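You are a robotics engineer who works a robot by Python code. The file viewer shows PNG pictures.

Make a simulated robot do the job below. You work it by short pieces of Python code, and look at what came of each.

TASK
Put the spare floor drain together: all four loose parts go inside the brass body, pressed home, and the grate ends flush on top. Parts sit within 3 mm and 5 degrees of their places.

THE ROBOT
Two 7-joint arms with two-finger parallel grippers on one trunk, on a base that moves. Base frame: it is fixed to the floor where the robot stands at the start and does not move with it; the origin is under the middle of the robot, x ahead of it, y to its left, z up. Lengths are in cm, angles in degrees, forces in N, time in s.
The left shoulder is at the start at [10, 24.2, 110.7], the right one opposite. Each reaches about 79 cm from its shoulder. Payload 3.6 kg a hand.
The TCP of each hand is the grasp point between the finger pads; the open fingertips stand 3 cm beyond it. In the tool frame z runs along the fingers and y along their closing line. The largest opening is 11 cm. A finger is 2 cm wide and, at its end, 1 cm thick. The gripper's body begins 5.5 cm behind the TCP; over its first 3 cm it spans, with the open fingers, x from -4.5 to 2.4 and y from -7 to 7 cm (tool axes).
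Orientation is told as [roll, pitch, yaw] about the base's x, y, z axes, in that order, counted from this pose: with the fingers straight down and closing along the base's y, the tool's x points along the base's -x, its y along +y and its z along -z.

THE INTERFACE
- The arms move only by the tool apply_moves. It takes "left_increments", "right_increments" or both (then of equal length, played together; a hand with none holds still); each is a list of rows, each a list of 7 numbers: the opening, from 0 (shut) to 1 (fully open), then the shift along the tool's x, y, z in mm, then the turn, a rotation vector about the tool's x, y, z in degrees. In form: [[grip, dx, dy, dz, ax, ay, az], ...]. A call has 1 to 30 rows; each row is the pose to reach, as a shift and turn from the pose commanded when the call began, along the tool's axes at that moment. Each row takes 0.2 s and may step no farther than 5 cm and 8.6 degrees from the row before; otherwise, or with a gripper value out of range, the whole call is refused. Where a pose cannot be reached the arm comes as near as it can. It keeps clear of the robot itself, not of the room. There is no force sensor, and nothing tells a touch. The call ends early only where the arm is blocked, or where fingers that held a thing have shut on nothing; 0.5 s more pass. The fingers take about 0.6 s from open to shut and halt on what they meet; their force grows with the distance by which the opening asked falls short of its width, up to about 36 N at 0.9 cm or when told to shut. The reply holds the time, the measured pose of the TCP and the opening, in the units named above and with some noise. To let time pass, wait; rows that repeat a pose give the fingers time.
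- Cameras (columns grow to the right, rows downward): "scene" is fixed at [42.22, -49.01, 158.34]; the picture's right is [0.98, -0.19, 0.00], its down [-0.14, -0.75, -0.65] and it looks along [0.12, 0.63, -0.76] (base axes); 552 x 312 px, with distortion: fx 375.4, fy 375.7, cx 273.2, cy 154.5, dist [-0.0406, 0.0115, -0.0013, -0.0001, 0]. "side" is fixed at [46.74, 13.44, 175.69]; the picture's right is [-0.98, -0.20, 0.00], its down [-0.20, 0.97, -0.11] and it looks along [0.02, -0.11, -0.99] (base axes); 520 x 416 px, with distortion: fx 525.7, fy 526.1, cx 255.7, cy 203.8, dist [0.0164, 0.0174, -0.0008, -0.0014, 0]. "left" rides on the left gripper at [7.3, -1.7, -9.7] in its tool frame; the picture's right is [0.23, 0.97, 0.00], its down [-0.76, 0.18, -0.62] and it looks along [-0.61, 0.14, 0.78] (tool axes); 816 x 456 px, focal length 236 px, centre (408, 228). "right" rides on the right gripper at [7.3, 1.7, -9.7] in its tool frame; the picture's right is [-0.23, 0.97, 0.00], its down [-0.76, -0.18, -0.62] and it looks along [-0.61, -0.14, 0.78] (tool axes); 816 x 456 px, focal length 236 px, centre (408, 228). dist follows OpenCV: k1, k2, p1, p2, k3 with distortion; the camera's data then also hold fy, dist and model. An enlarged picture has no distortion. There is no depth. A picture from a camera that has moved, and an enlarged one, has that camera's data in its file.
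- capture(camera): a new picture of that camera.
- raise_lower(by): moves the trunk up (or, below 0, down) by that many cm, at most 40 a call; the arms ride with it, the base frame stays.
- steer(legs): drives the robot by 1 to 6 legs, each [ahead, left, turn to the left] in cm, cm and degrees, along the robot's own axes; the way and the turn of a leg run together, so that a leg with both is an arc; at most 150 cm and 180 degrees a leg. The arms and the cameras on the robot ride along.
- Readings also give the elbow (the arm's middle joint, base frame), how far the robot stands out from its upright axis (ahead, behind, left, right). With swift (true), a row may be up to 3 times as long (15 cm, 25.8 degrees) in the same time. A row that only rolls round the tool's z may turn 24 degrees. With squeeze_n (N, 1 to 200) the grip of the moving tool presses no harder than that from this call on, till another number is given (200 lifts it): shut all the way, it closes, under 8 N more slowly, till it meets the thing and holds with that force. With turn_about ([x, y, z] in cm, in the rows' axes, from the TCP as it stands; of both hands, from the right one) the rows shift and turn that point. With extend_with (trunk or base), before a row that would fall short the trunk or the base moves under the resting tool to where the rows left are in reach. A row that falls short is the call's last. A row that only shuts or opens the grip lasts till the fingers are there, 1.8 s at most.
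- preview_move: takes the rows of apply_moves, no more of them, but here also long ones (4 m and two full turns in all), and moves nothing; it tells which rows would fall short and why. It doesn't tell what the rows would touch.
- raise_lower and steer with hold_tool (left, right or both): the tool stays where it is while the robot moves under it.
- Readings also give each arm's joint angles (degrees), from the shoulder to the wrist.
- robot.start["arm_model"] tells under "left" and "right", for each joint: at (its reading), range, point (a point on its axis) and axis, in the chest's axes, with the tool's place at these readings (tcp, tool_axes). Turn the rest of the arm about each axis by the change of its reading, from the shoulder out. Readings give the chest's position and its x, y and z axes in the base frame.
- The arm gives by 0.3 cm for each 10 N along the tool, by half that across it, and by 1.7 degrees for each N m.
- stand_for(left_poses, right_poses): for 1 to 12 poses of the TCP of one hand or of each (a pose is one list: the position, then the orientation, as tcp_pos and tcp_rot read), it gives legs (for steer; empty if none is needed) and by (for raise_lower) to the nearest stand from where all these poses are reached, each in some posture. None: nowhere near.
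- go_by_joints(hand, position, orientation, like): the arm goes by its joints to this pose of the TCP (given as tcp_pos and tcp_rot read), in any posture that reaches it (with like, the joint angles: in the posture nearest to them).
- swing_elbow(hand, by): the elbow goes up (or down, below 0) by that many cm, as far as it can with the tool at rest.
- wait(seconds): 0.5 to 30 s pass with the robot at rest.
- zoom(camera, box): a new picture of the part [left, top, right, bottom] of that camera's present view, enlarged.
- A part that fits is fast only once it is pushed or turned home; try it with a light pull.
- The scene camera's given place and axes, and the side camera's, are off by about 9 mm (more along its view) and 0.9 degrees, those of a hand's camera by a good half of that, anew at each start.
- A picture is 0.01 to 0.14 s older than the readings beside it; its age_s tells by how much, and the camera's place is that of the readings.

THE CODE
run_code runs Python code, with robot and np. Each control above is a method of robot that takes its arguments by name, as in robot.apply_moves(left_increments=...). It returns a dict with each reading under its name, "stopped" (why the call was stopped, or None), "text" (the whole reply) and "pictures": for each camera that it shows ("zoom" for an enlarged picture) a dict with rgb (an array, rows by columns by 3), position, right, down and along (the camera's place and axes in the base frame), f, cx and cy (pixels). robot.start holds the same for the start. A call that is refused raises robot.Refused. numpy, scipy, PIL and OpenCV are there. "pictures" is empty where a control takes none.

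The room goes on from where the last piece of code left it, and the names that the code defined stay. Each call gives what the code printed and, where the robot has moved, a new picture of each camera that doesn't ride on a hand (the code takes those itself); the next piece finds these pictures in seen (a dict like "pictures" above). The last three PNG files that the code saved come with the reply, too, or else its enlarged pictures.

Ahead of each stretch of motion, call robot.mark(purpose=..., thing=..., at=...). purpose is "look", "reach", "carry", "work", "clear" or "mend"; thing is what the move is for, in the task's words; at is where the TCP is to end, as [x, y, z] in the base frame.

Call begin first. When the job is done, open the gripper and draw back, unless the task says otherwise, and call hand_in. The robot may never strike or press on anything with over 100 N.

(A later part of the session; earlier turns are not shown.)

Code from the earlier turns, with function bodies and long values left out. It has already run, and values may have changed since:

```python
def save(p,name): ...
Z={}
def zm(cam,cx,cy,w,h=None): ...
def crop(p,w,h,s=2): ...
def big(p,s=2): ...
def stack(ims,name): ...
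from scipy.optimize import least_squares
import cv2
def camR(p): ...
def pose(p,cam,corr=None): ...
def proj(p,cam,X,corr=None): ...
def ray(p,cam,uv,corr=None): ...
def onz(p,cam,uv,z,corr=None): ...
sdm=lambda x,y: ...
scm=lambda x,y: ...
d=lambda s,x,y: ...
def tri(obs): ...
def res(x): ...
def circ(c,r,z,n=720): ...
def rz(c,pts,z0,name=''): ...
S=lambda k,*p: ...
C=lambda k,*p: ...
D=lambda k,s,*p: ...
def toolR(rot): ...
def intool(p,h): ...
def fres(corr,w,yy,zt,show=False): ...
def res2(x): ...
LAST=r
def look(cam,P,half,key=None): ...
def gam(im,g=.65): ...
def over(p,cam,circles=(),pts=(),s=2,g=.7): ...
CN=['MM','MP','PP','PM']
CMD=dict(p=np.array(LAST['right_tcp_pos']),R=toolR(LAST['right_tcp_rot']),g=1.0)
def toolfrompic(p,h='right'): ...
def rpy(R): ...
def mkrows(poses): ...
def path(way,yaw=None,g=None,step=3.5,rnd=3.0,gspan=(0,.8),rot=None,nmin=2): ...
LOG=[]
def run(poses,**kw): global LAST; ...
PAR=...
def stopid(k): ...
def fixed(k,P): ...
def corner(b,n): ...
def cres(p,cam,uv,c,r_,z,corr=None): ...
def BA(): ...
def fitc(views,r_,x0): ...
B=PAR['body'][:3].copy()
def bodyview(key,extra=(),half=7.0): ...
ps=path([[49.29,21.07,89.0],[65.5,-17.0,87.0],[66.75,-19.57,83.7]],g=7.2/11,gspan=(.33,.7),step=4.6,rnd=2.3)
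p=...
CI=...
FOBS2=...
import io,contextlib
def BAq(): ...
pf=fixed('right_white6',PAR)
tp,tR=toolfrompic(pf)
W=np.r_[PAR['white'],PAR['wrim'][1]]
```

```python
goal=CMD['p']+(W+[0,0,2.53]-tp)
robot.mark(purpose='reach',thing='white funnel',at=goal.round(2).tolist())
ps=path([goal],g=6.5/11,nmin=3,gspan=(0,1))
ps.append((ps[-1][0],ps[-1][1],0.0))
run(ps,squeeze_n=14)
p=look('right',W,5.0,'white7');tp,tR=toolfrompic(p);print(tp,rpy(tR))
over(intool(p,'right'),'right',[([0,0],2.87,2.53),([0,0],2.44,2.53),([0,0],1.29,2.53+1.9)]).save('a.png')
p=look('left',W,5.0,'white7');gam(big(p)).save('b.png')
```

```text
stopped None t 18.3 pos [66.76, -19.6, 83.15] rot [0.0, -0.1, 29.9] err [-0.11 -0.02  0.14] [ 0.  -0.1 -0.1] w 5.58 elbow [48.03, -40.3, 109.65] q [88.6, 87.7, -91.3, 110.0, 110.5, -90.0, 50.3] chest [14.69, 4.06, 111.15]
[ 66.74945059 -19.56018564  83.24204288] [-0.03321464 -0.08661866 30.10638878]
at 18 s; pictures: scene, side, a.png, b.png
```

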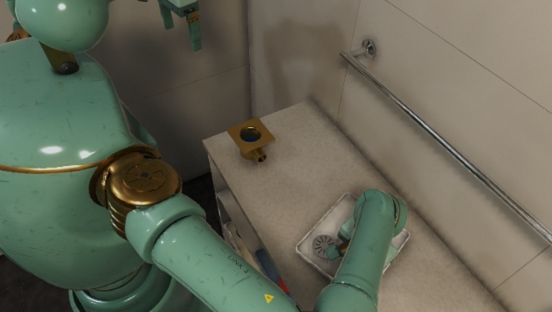

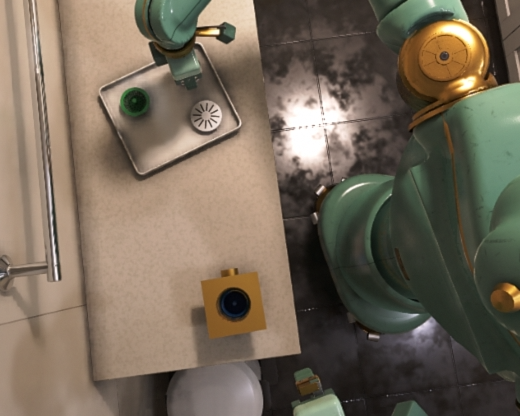

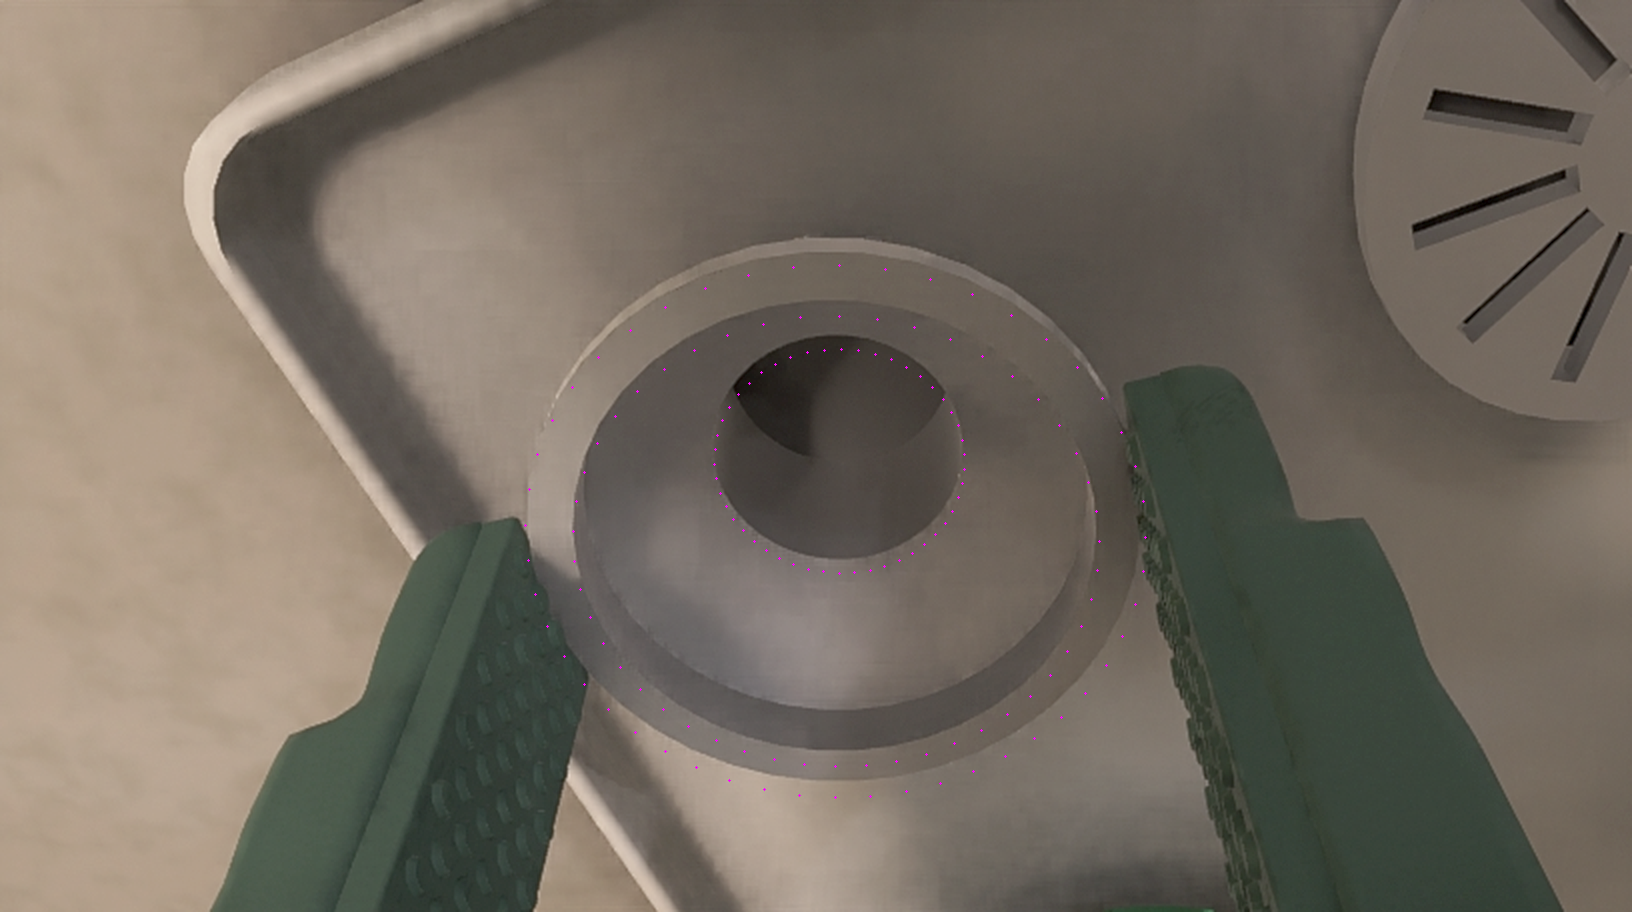

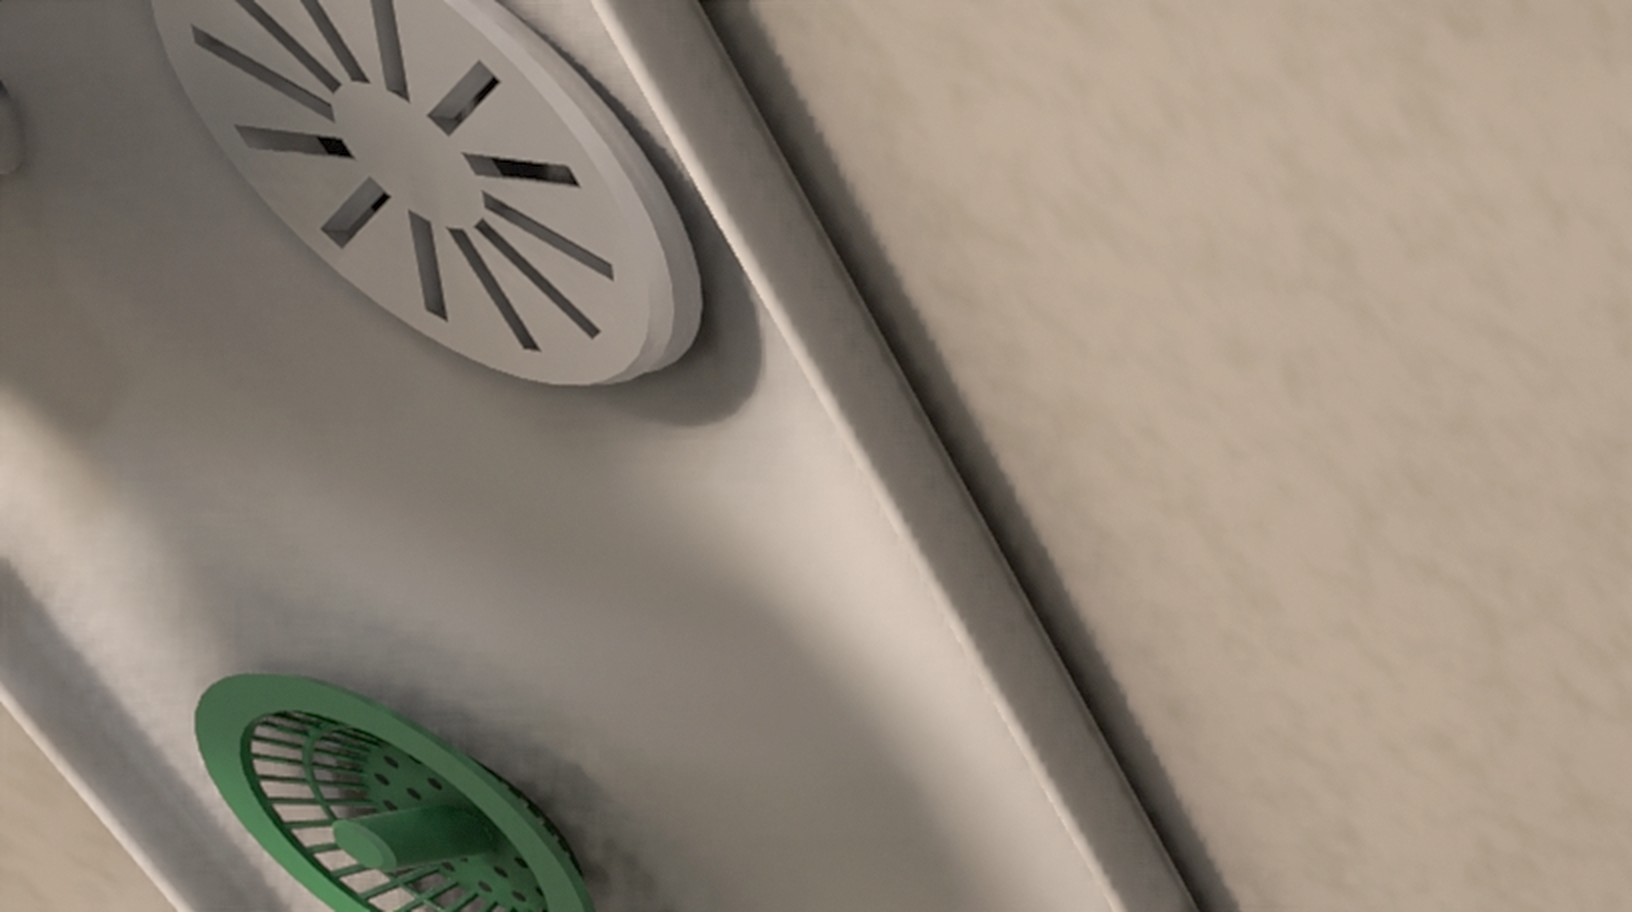

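```python
pt=intool(Z['right_white7'],'right')
print(fitc([(pt,'right',2,[(527,515),(835,251),(835,780),(1133,570)])],2.87,[0,0,3]))
print(fitc([(pt,'right',2,[(573,520),(835,300),(835,750),(1096,520)])],2.445,[0,0,3]))
print(fitc([(pt,'right',2,[(714,450),(837,335),(838,559),(963,450)])],1.29,[0,0,3]))
```

```text
(array([ 0.02971506, -0.02719596,  2.79489492]), np.float64(0.012183340851991162))
(array([ 0.05855245, -0.00428799,  2.73113836]), np.float64(0.18743337411002872))
(array([7.63185698e-02, 5.69091774e-04, 4.59665368e+00]), np.float64(0.001825252646839753))
at 18 s; pictures: none, as the robot has not moved
```

```python
robot.mark(purpose='carry',thing='white funnel',at=[49.24,21.0,87.2])
run(path([CMD['p']+[0,0,4.5],[52.0,14.5,92.3],[49.24,21.0,92.0],[49.24,21.0,87.2]],step=4.0,rnd=2.4))
bodyview('body8')
```

```text
stopped None t 22.6 pos [49.12, 20.92, 87.1] rot [0.0, 0.0, 29.9] err [-0.12 -0.08 -0.1 ] [ 0.   0.  -0.1] w 5.58 elbow [58.45, -6.17, 108.96] q [100.1, 18.7, -95.0, 102.7, 117.8, -102.4, 116.8] chest [14.72, 4.09, 111.09]
pic tcp [49.09 20.79 87.16] [2.000e-02 6.000e-02 3.017e+01]
at 23 s; pictures: scene, side, a.png, b.png
```

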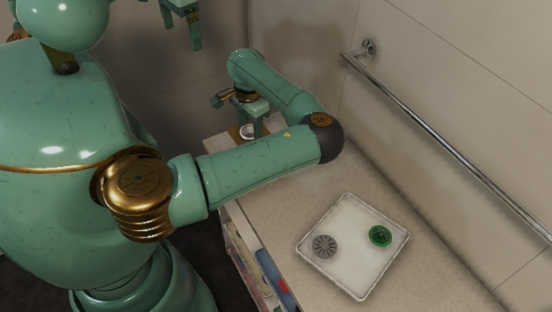

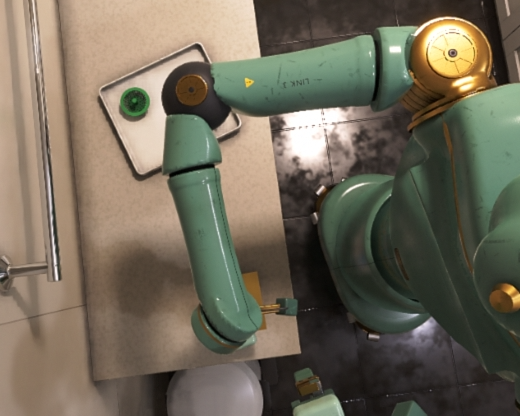

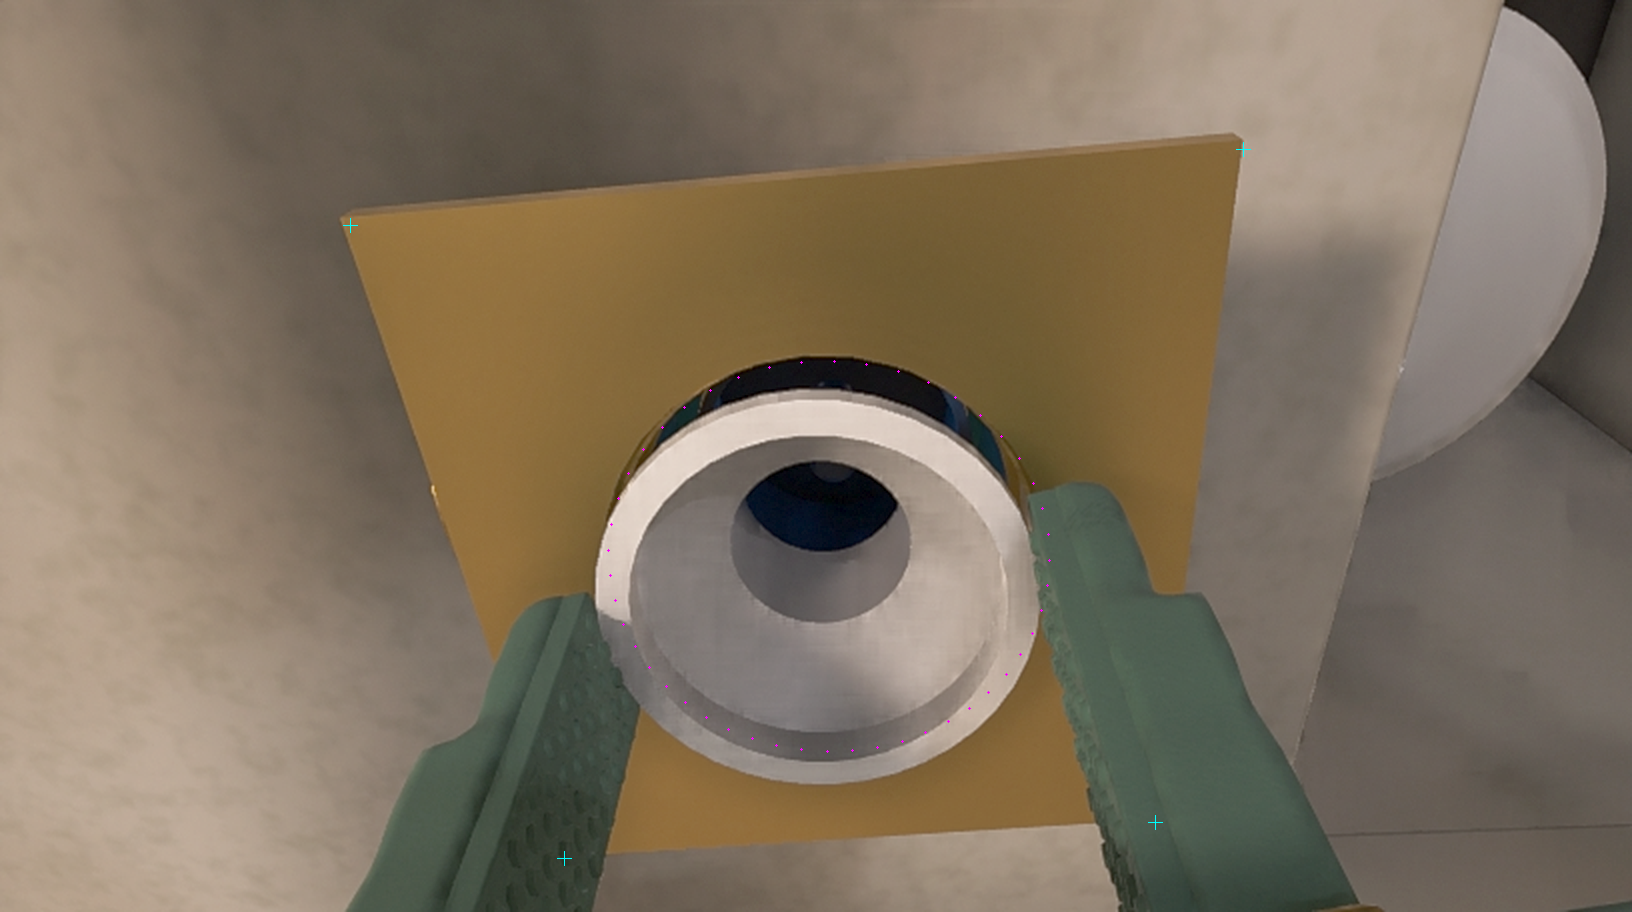

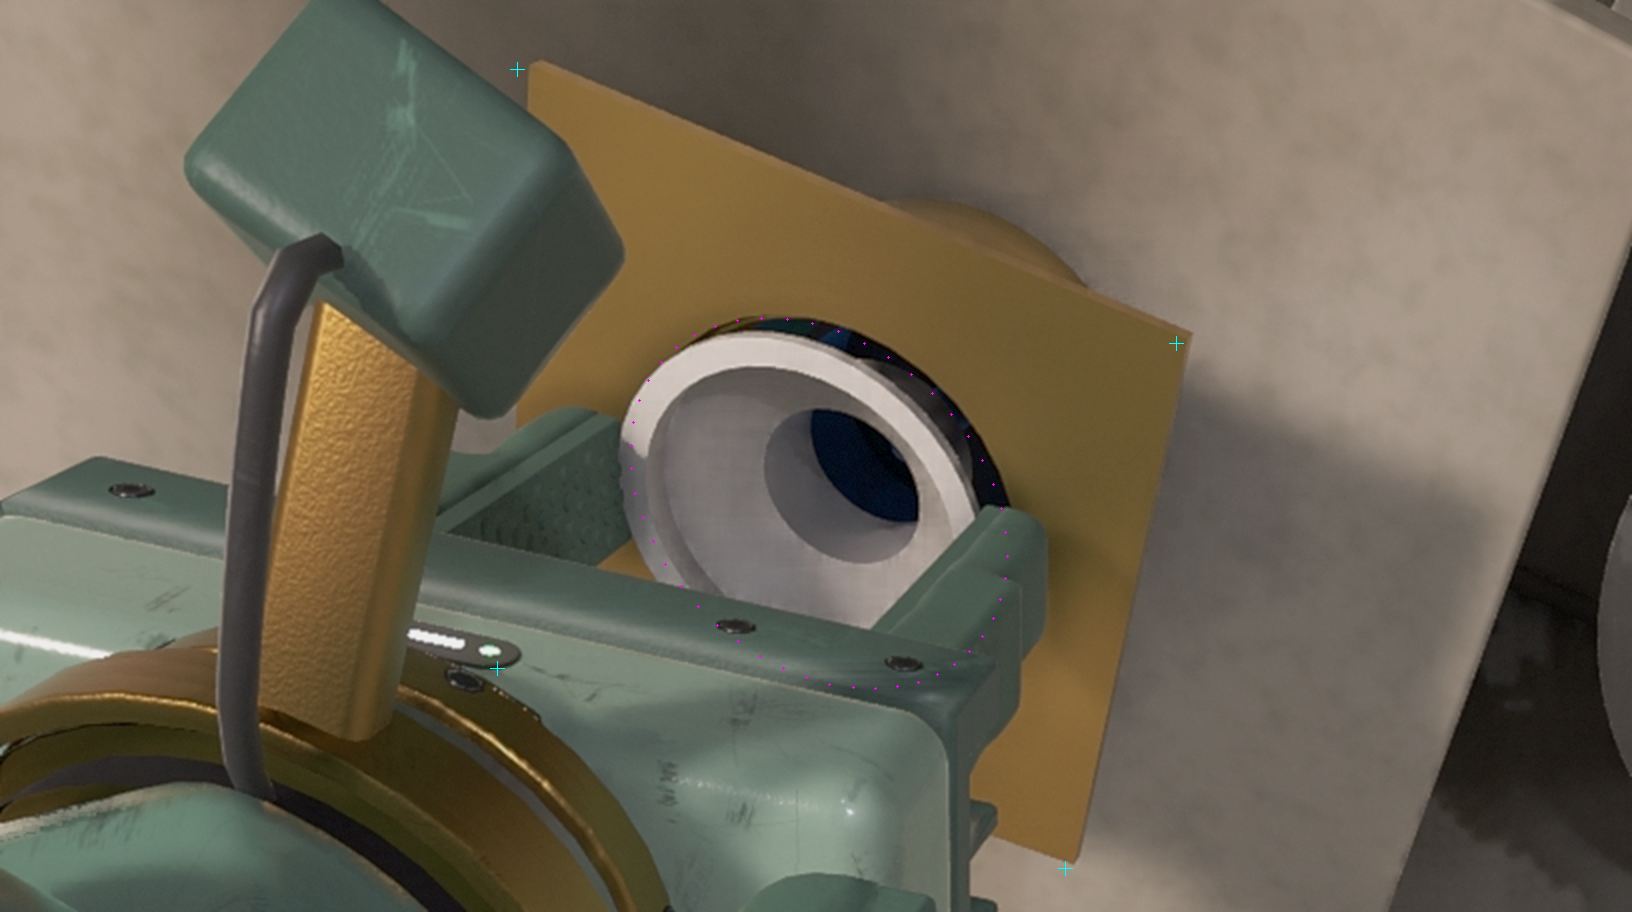

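```python
def relock(k,corners={},edges=(),bore=(),sc=2):
    """refit the picture's pose on the body (which has not moved)"""
    cam=k.split('_')[0];sid=stopid(k);b=PAR['body']
    def f(n):
        p=fixed(k,{sid:n});r=[n/[.15,.15,.15,.12,.12,.15]]
        for c,uv in corners.items():r.append((proj(p,cam,corner(b,c))[0]-np.array(uv)/sc)/.6)
        for c1,c2,uv in edges:
            a,bb=proj(p,cam,np.array([corner(b,c1),corner(b,c2)]));t=(bb-a)/np.linalg.norm(bb-a);e=np.array(uv)/sc-a;r.append([(e[0]*t[1]-e[1]*t[0])/.5])
        if len(bore):r.append(cres(p,cam,np.array(bore)/sc,b,*PAR['bore'])/.5)
        return np.concatenate(r)
    s=least_squares(f,np.zeros(6));print(k,'pose fix',s.x.round(2),'cost',round(s.cost,1));return {sid:s.x}
N=relock('right_body8',{'MM':(340,218),'MP':(1242,141)},[('PM','PP',(607,855)),('PM','PP',(1092,823)),('MP','PP',(1185,588)),('MM','PM',(490,655))],[(826,356)])
pf=fixed('right_body8',N);tp,tR=toolfrompic(pf);print('tcp',tp,rpy(tR))
NL=relock('left_body8',{'MM':(528,67),'MP':(1184,338),'PP':(1072,864)},[],[(778,317)]);pl=fixed('left_body8',NL)
B=PAR['body'][:3].copy()
a=[(pf,'right',2,[(595,588),(822,400),(820,784),(1042,590)]),(pl,'left',2,[(620,455),(755,334)])]
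b=[(pf,'right',2,[(629,592),(822,436),(820,762),(1008,592)]),(pl,'left',2,[(648,462),(757,366)])]
c=[(pf,'right',2,[(731,542),(822,461),(821,623),(911,542)]),(pl,'left',2,[(764,465),(868,562)])]
for v,r_ in [(a,2.87),(b,2.445),(c,1.29)]:
    for vv in (v[:1],v):
        x,e=fitc(vv,r_,[49,21,84]);print(r_,(x-B).round(3),round(e,2))
```

```text
right_body8 pose fix [ 0.07  0.07 -0.07  0.08 -0.04 -0.06] cost 2.4
tcp [49.16520336 20.86347808 87.09422967] [ 6.16735563e-02 -2.09230393e-02  3.01149633e+01]
left_body8 pose fix [ 0.07 -0.04  0.15 -0.02 -0.02 -0.06] cost 3.8
2.87 [-0.076 -0.096  1.179] 0.31
2.87 [-0.097 -0.102  1.179] 0.99
2.445 [-0.07  -0.097  1.174] 0.14
2.445 [-0.073 -0.094  1.159] 0.51
1.29 [-0.07  -0.101 -0.734] 0.03
1.29 [-0.09  -0.109 -0.714] 0.42
at 23 s; pictures: none, as the robot has not moved
```

```python
goal=CMD['p']+[0.075,0.10,-0.87]
robot.mark(purpose='carry',thing='white funnel',at=goal.round(2).tolist())
run(path([goal],nmin=4))
bodyview('body9',[(B,2.87,B[2]+.3),(B,2.445,B[2]+.3)])
```

```text
stopped None t 23.7 pos [49.3, 20.98, 86.27] rot [-0.1, -0.1, 29.9] err [-0.02 -0.12 -0.06] [-0.1 -0.1 -0.1] w 5.58 elbow [58.66, -6.37, 108.32] q [99.2, 18.4, -95.2, 101.8, 116.8, -101.9, 116.1] chest [14.72, 4.09, 111.09]
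pic tcp [49.32 21.07 86.46] [-0.08 -0.16 30.12]
at 24 s; pictures: scene, side, a.png, b.png
```

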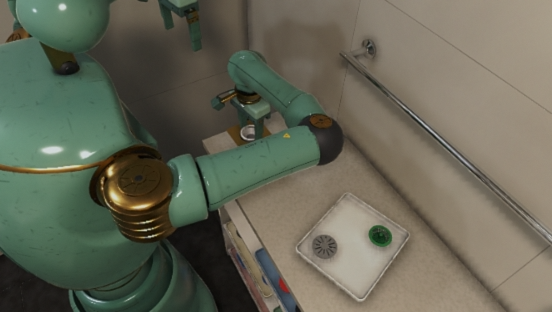

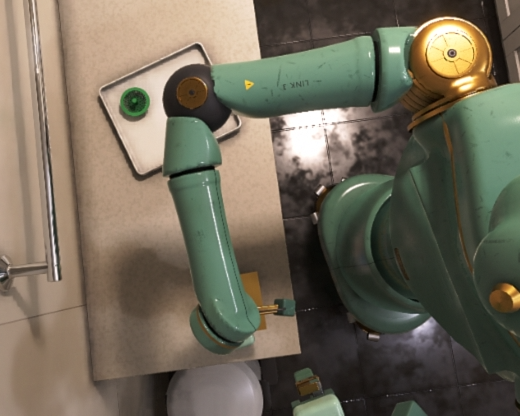

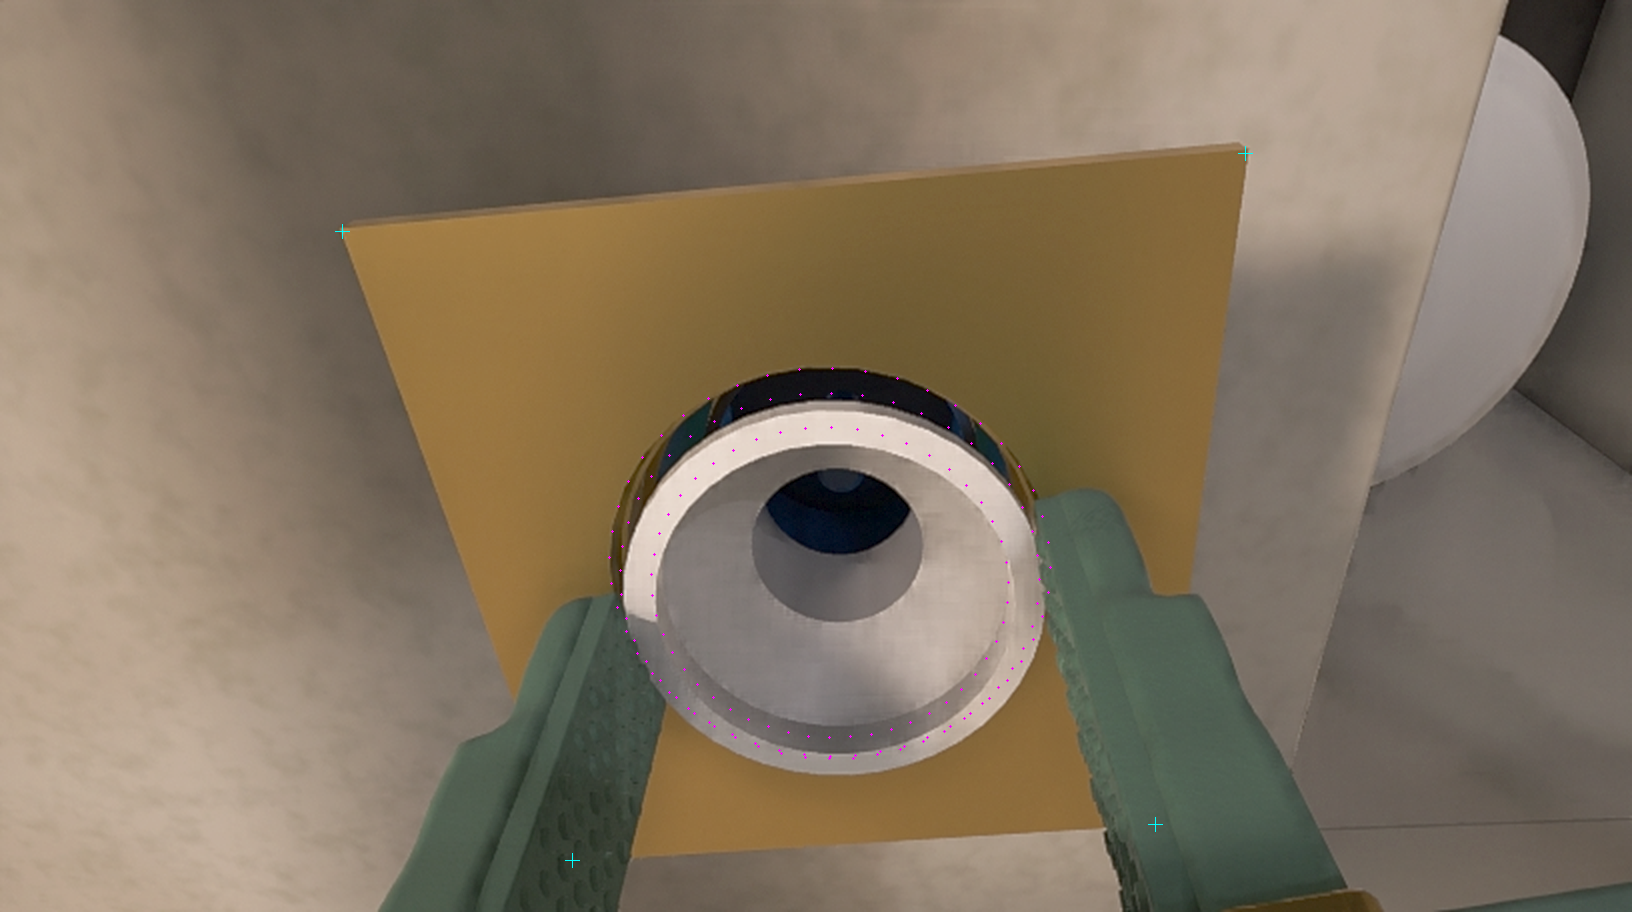

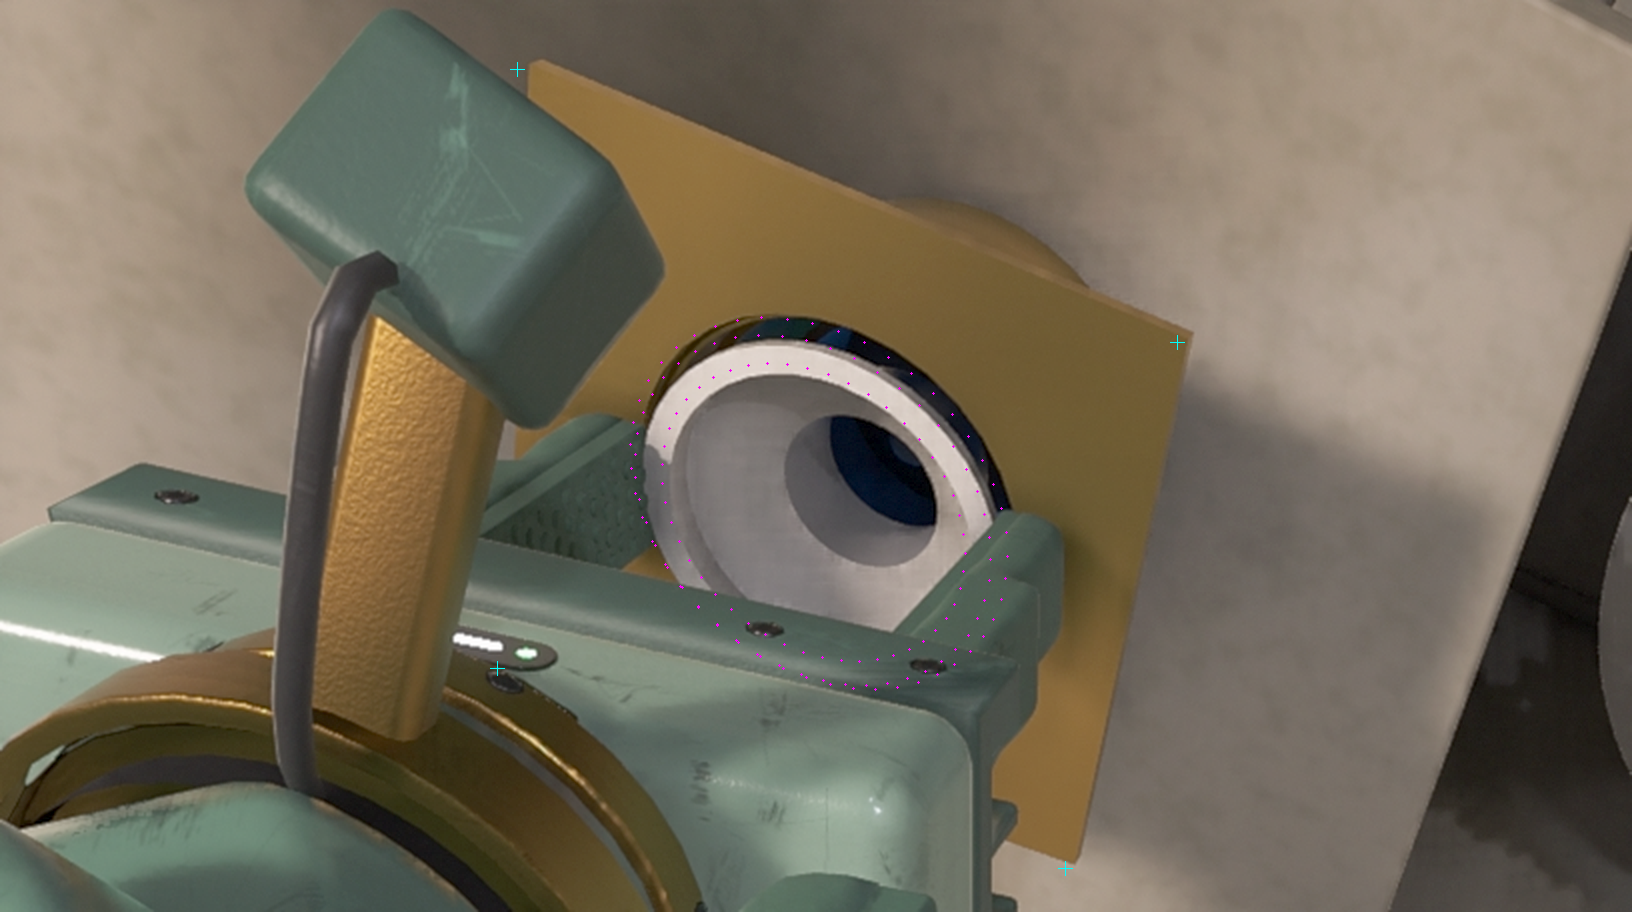

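```python
N=relock('right_body9',{'MM':(341,229),'MP':(1248,151)},[('PM','PP',(633,858)),('PM','PP',(1102,828)),('MP','PP',(1191,590)),('MM','PM',(511,692))],[(830,367),(610,560)])
pf=fixed('right_body9',N);tp,tR=toolfrompic(pf);print('tcp',tp,rpy(tR))
NL=relock('left_body9',{'MM':(529,66),'MP':(1185,338),'PP':(1073,864)},[],[(778,316)]);pl=fixed('left_body9',NL)
a=[(pf,'right',2,[(623,590),(835,411),(835,775),(1046,592)]),(pl,'left',2,[(642,462),(775,344)])]
b=[(pf,'right',2,[(655,592),(836,445),(835,754),(1015,594)]),(pl,'left',2,[(670,467),(778,374)])]
c=[(pf,'right',2,[(752,545),(838,468),(837,622),(923,545)]),(pl,'left',2,[(784,470),(888,566)])]
for v,r_ in [(a,2.87),(b,2.445),(c,1.29)]:
    for vv in (v[:1],v):
        x,e=fitc(vv,r_,[49,21,84]);print(r_,(x-B).round(3),round(e,2))
```

```text
right_body9 pose fix [ 0.04 -0.01 -0.06  0.02 -0.   -0.05] cost 2.4
tcp [49.36306105 21.05982782 86.40723697] [-0.0637682  -0.17235993 30.06548378]
left_body9 pose fix [ 0.06 -0.04  0.16 -0.03 -0.02 -0.03] cost 2.8
2.87 [0.139 0.089 0.489] 0.12
2.87 [0.126 0.084 0.499] 0.37
2.445 [0.127 0.091 0.51 ] 0.14
2.445 [0.13  0.093 0.501] 0.16
1.29 [ 0.118  0.084 -1.383] 0.07
1.29 [ 0.116  0.083 -1.385] 0.09
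at 24 s; pictures: none, as the robot has not moved
```

```python
from scipy import ndimage
def edgefit(p,cam,P3,Tn,rng):
    """strongest colour edge along the normals of projected model points"""
    im=cv2.GaussianBlur((p['rgb'].astype(np.float32)/255)**.7,(0,0),.7)
    a=proj(p,cam,P3);t=proj(p,cam,P3+.01*Tn)-a;t/=np.linalg.norm(t,axis=1)[:,None];n=np.c_[t[:,1],-t[:,0]]
    s=np.arange(-rng,rng+.01,.25);uv=a[:,None]+s[None,:,None]*n[:,None]
    v=np.stack([ndimage.map_coordinates(im[...,c],[uv[...,1]-.5,uv[...,0]-.5],order=1,mode='nearest') for c in range(3)],-1)
    g=np.linalg.norm(ndimage.gaussian_filter1d(v,2,axis=1,order=1),axis=-1);i=g.argmax(1)
    ok=(i>1)&(i<len(s)-2)&(g.max(1)>.004)
    return uv[np.arange(len(a)),i][ok]
def autocirc(p,cam,x0,rs,rngs=(5,3,2),ang=None):
    x=np.array(x0,float)
    for rng in rngs:
        E=[]
        for r_ in rs:
            P3=circ(x,r_,x[2],120);v=P3-x;Tn=np.c_[-v[:,1],v[:,0],0*v[:,0]]
            E.append(edgefit(p,cam,P3,Tn,rng))
        s=least_squares(lambda y:np.concatenate([cres(p,cam,e,y,r_,y[2]) for e,r_ in zip(E,rs)]),x,loss='cauchy',f_scale=.5);x=s.x
    return x,int((abs(s.fun)<.7).sum()),len(s.fun)
print('check',autocirc(pf,'right',B+[.13,.09,.5],[2.87,2.445])[0]-B)
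goal=CMD['p']+[-0.10,-0.07,-0.2]
robot.mark(purpose='carry',thing='white funnel',at=goal.round(2).tolist())
run(path([goal],nmin=2))
bodyview('body10',[(B,2.87,B[2]+.3),(B,2.445,B[2]+.3)])
```

```text
check [0.13896913 0.09312292 0.47956424]
stopped None t 24.4 pos [49.09, 21.13, 86.22] rot [-0.1, 0.0, 29.9] err [-0.12  0.1   0.09] [-0.1  0.  -0.1] w 5.58 elbow [58.43, -6.25, 108.21] q [99.0, 18.1, -95.3, 101.9, 116.5, -101.8, 116.4] chest [14.72, 4.09, 111.09]
pic tcp [49.18 21.01 86.29] [-2.000e-02 -1.200e-01  3.009e+01]
at 24 s; pictures: scene, side, a.png, b.png
```

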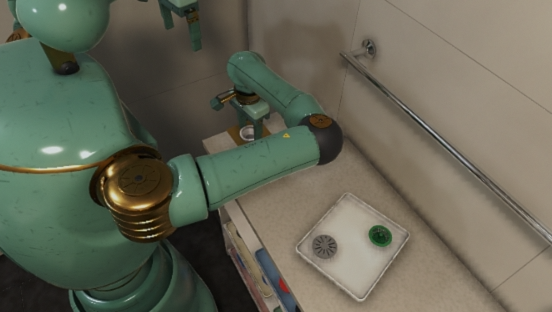

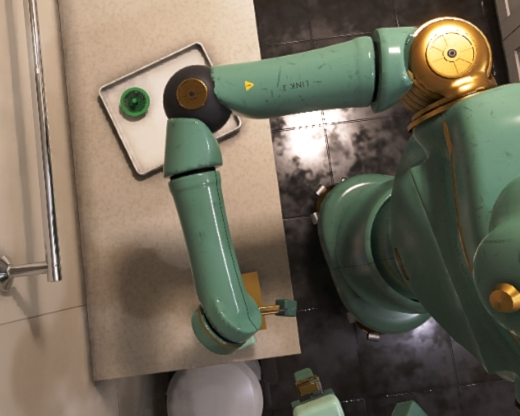

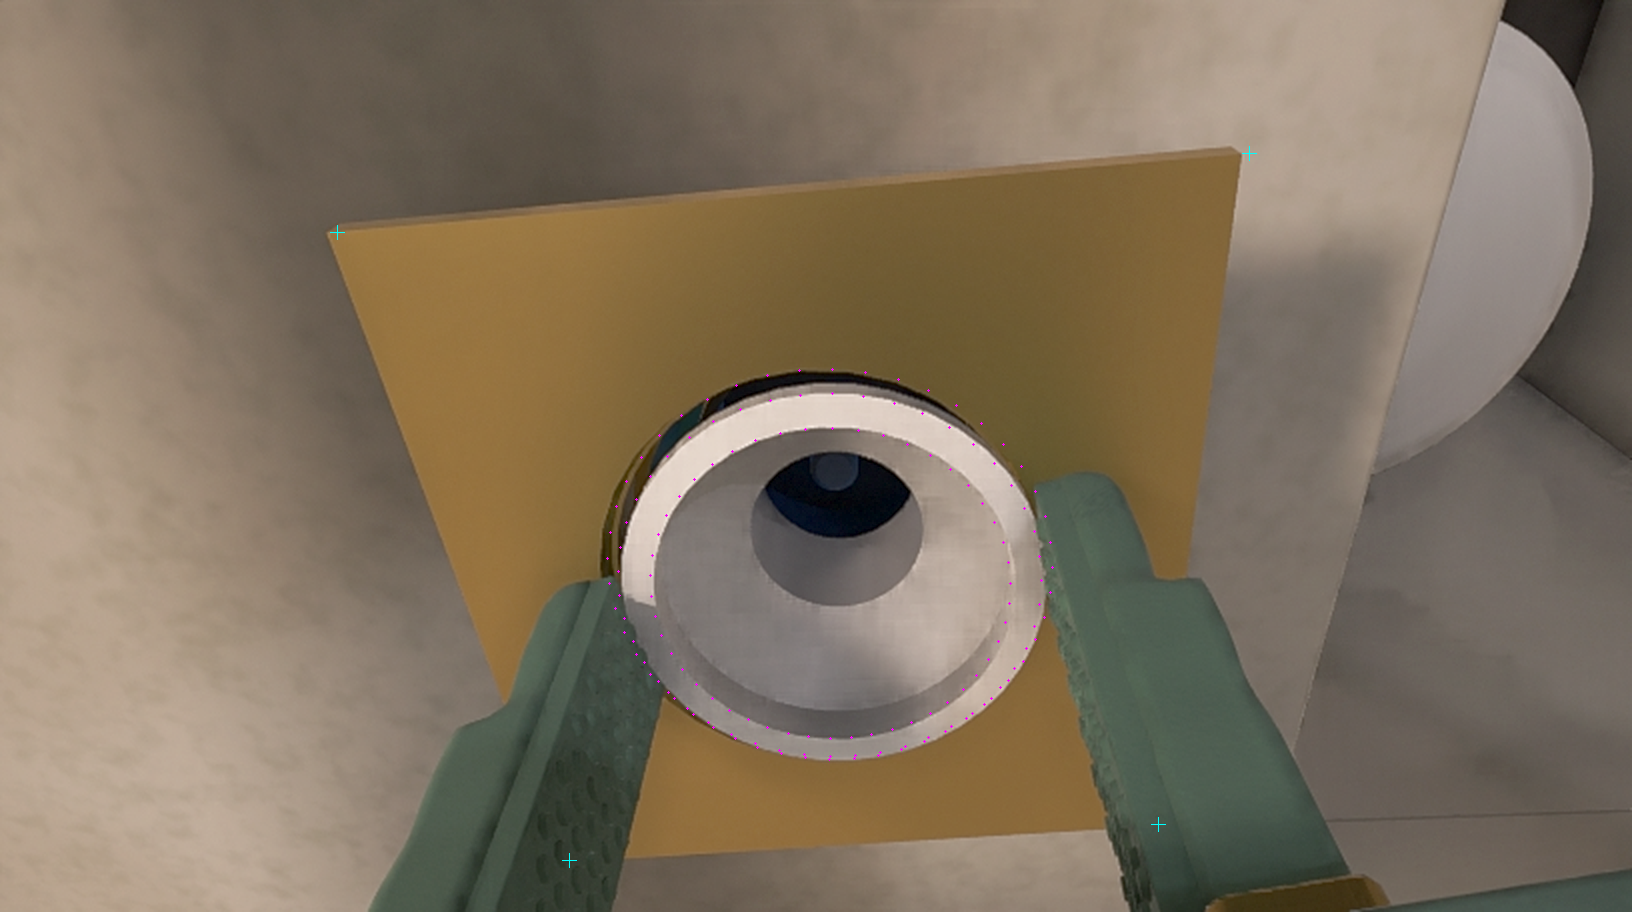

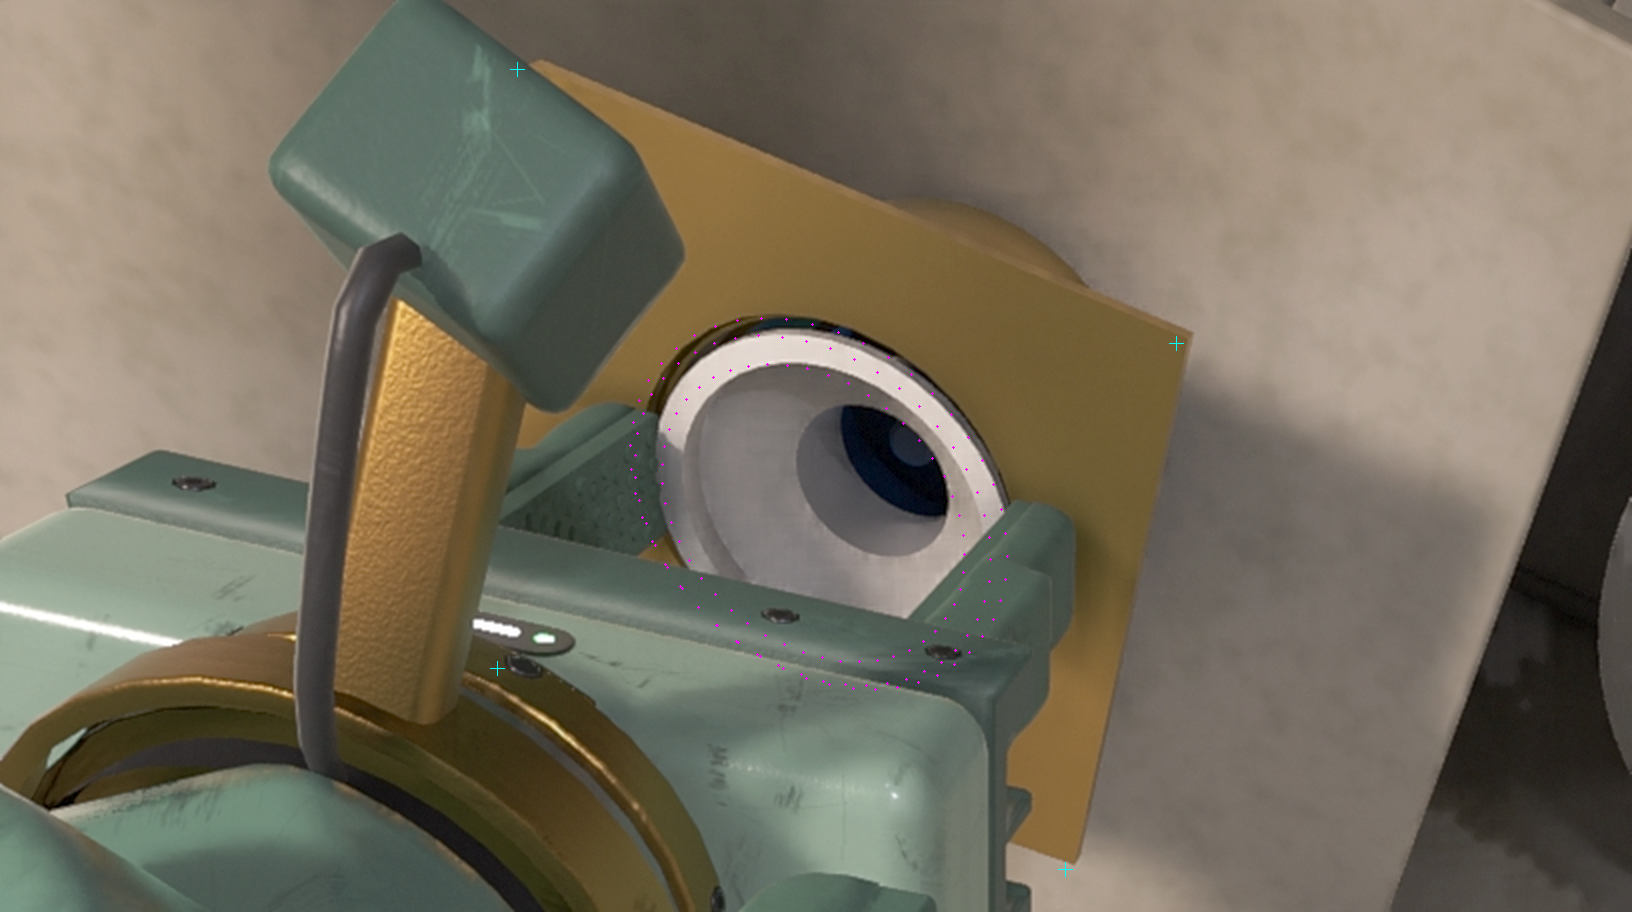

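```python
N=relock('right_body10',{'MM':(327,234),'MP':(1242,154)},[('PM','PP',(627,859)),('PM','PP',(1103,829)),('MP','PP',(1187,572)),('MM','PM',(502,700))],[(822,372),(601,560)])
pf=fixed('right_body10',N);tp,tR=toolfrompic(pf);print('tcp',tp,rpy(tR))
NL=relock('left_body10',{'MM':(529,66),'MP':(1185,338),'PP':(1073,864)},[],[(778,316)]);pl=fixed('left_body10',NL)
for p_,c_ in [(pf,'right'),(pl,'left')]:
    x,n1,n2=autocirc(p_,c_,B+[-.08,.12,.33],[2.87,2.445]);print((x-B).round(3),n1,n2)
for l in LOG:print([a.round(2).tolist() for a in l])
```

```text
right_body10 pose fix [-0.03  0.08 -0.05  0.06 -0.03 -0.04] cost 1.9
tcp [49.14837359 21.09764459 86.23666056] [ 2.22743013e-02 -1.71182076e-01  3.00479176e+01]
left_body10 pose fix [ 0.07 -0.04  0.16 -0.03 -0.03 -0.03] cost 2.9
[-0.077  0.138  0.304] 212 232
[-0.137  0.155  0.389] 147 192
[[70.9, -4.95, 83.6], [-0.25, 0.07, -0.06], [0.1, -0.2, -0.2]]
[[71.14, -4.85, 80.95], [0.0, -0.01, 0.12], [0.1, -0.1, -0.2]]
[[49.25, 20.95, 88.6], [0.09, 0.05, 0.18], [-0.1, 0.0, -0.3]]
[[49.29, 21.07, 80.7], [0.0, -0.02, 0.47], [0.2, 0.0, -0.2]]
[[49.29, 21.07, 81.0], [0.08, -0.04, 0.14], [0.2, 0.0, -0.3]]
[[66.75, -19.57, 83.7], [-0.2, 0.02, 0.01], [0.2, 0.1, 0.0]]
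[[66.87, -19.58, 83.01], [-0.11, -0.02, 0.14], [0.0, -0.1, -0.1]]
[[49.24, 21.0, 87.2], [-0.12, -0.08, -0.1], [0.0, 0.0, -0.1]]
[[49.32, 21.1, 86.33], [-0.02, -0.12, -0.06], [-0.1, -0.1, -0.1]]
[[49.22, 21.03, 86.13], [-0.12, 0.1, 0.09], [-0.1, 0.0, -0.1]]
at 24 s; pictures: none, as the robot has not moved
```

```python
def autolock(k,n0=None):
    cam=k.split('_')[0];sid=stopid(k);b=PAR['body'];n=np.zeros(6) if n0 is None else n0.copy()
    Cs=[corner(b,c) for c in CN];o,_=pose(Z[k],cam);L=[]
    for i in range(4):
        a,c=Cs[i],Cs[(i+1)%4];m=(a+c)/2
        if (o-m)[:2]@(m-b[:3])[:2]>0:a=a-[0,0,TH];c=c-[0,0,TH]
        L.append((a,c))
    for rng in (9,4,2):
        p=fixed(k,{sid:n});t=np.linspace(.04,.96,40)[:,None]
        E=[edgefit(p,cam,a+(c-a)*t,np.tile(c-a,(40,1)),rng) for a,c in L]
        P3=circ(b,3.06,b[2],80);v=P3-b[:3];EB=edgefit(p,cam,P3,np.c_[-v[:,1],v[:,0],0*v[:,0]],min(rng,3))
        def f(n):
            p=fixed(k,{sid:n});r=[]
            for (a,c),e in zip(L,E):
                u,w=proj(p,cam,np.array([a,c]));tt=(w-u)/np.linalg.norm(w-u);q=e-u;r.append(q[:,0]*tt[1]-q[:,1]*tt[0])
            if rng<5:r.append(cres(p,cam,EB,b,*PAR['bore']))
            r=np.concatenate(r);f.r=r
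            return np.r_[np.sign(r)*np.sqrt(np.log1p((r/(rng/4))**2))*.4,n/[.15,.15,.15,.12,.12,.15]]
        n=least_squares(f,n).x
    print(k,'fix',n.round(2),(abs(f.r)<.7).sum(),len(f.r));return fixed(k,{sid:n})
TH=.4
for k in ['right_body8','right_body9','right_body10','left_body10']:autolock(k)
goal=CMD['p']+[0.06,-0.085,0.0]
robot.mark(purpose='carry',thing='white funnel',at=goal.round(2).tolist())
run(path([goal],nmin=1))
bodyview('body11',[(B,2.87,B[2]+.3),(B,2.445,B[2]+.3)])
pf=autolock('right_body11');tp,tR=toolfrompic(pf);print(tp)
x,n1,n2=autocirc(pf,'right',tp+[-.03,-.025,-2.73],[2.87,2.445]);print((x-B).round(3),n1,n2)
```

```text
right_body8 fix [ 0.08  0.07 -0.07  0.06 -0.09 -0.04] 137 178
right_body9 fix [ 0.05 -0.   -0.07  0.03 -0.01 -0.05] 146 193
right_body10 fix [-0.02  0.1  -0.05 -0.   -0.01 -0.  ] 147 205
left_body10 fix [ 0.1  -0.04  0.09 -0.05 -0.04  0.07] 95 161
stopped None t 24.9 pos [49.22, 20.99, 86.17] rot [0.0, -0.1, 29.9] err [-0.06  0.04  0.04] [ 0.  -0.1 -0.1] w 5.58 elbow [58.33, -6.01, 108.33] q [99.1, 18.4, -95.3, 102.0, 116.5, -101.8, 116.2] chest [14.72, 4.09, 111.09]
pic tcp [49.21 21.09 86.44] [-0.   -0.1  30.06]
right_body11 fix [ 0.06 -0.07 -0.17  0.01 -0.04  0.01] 144 192
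[49.27285057 21.02494546 86.27750153]
[0.048 0.062 0.346] 217 237
at 25 s; pictures: scene, side, a.png, b.png
```

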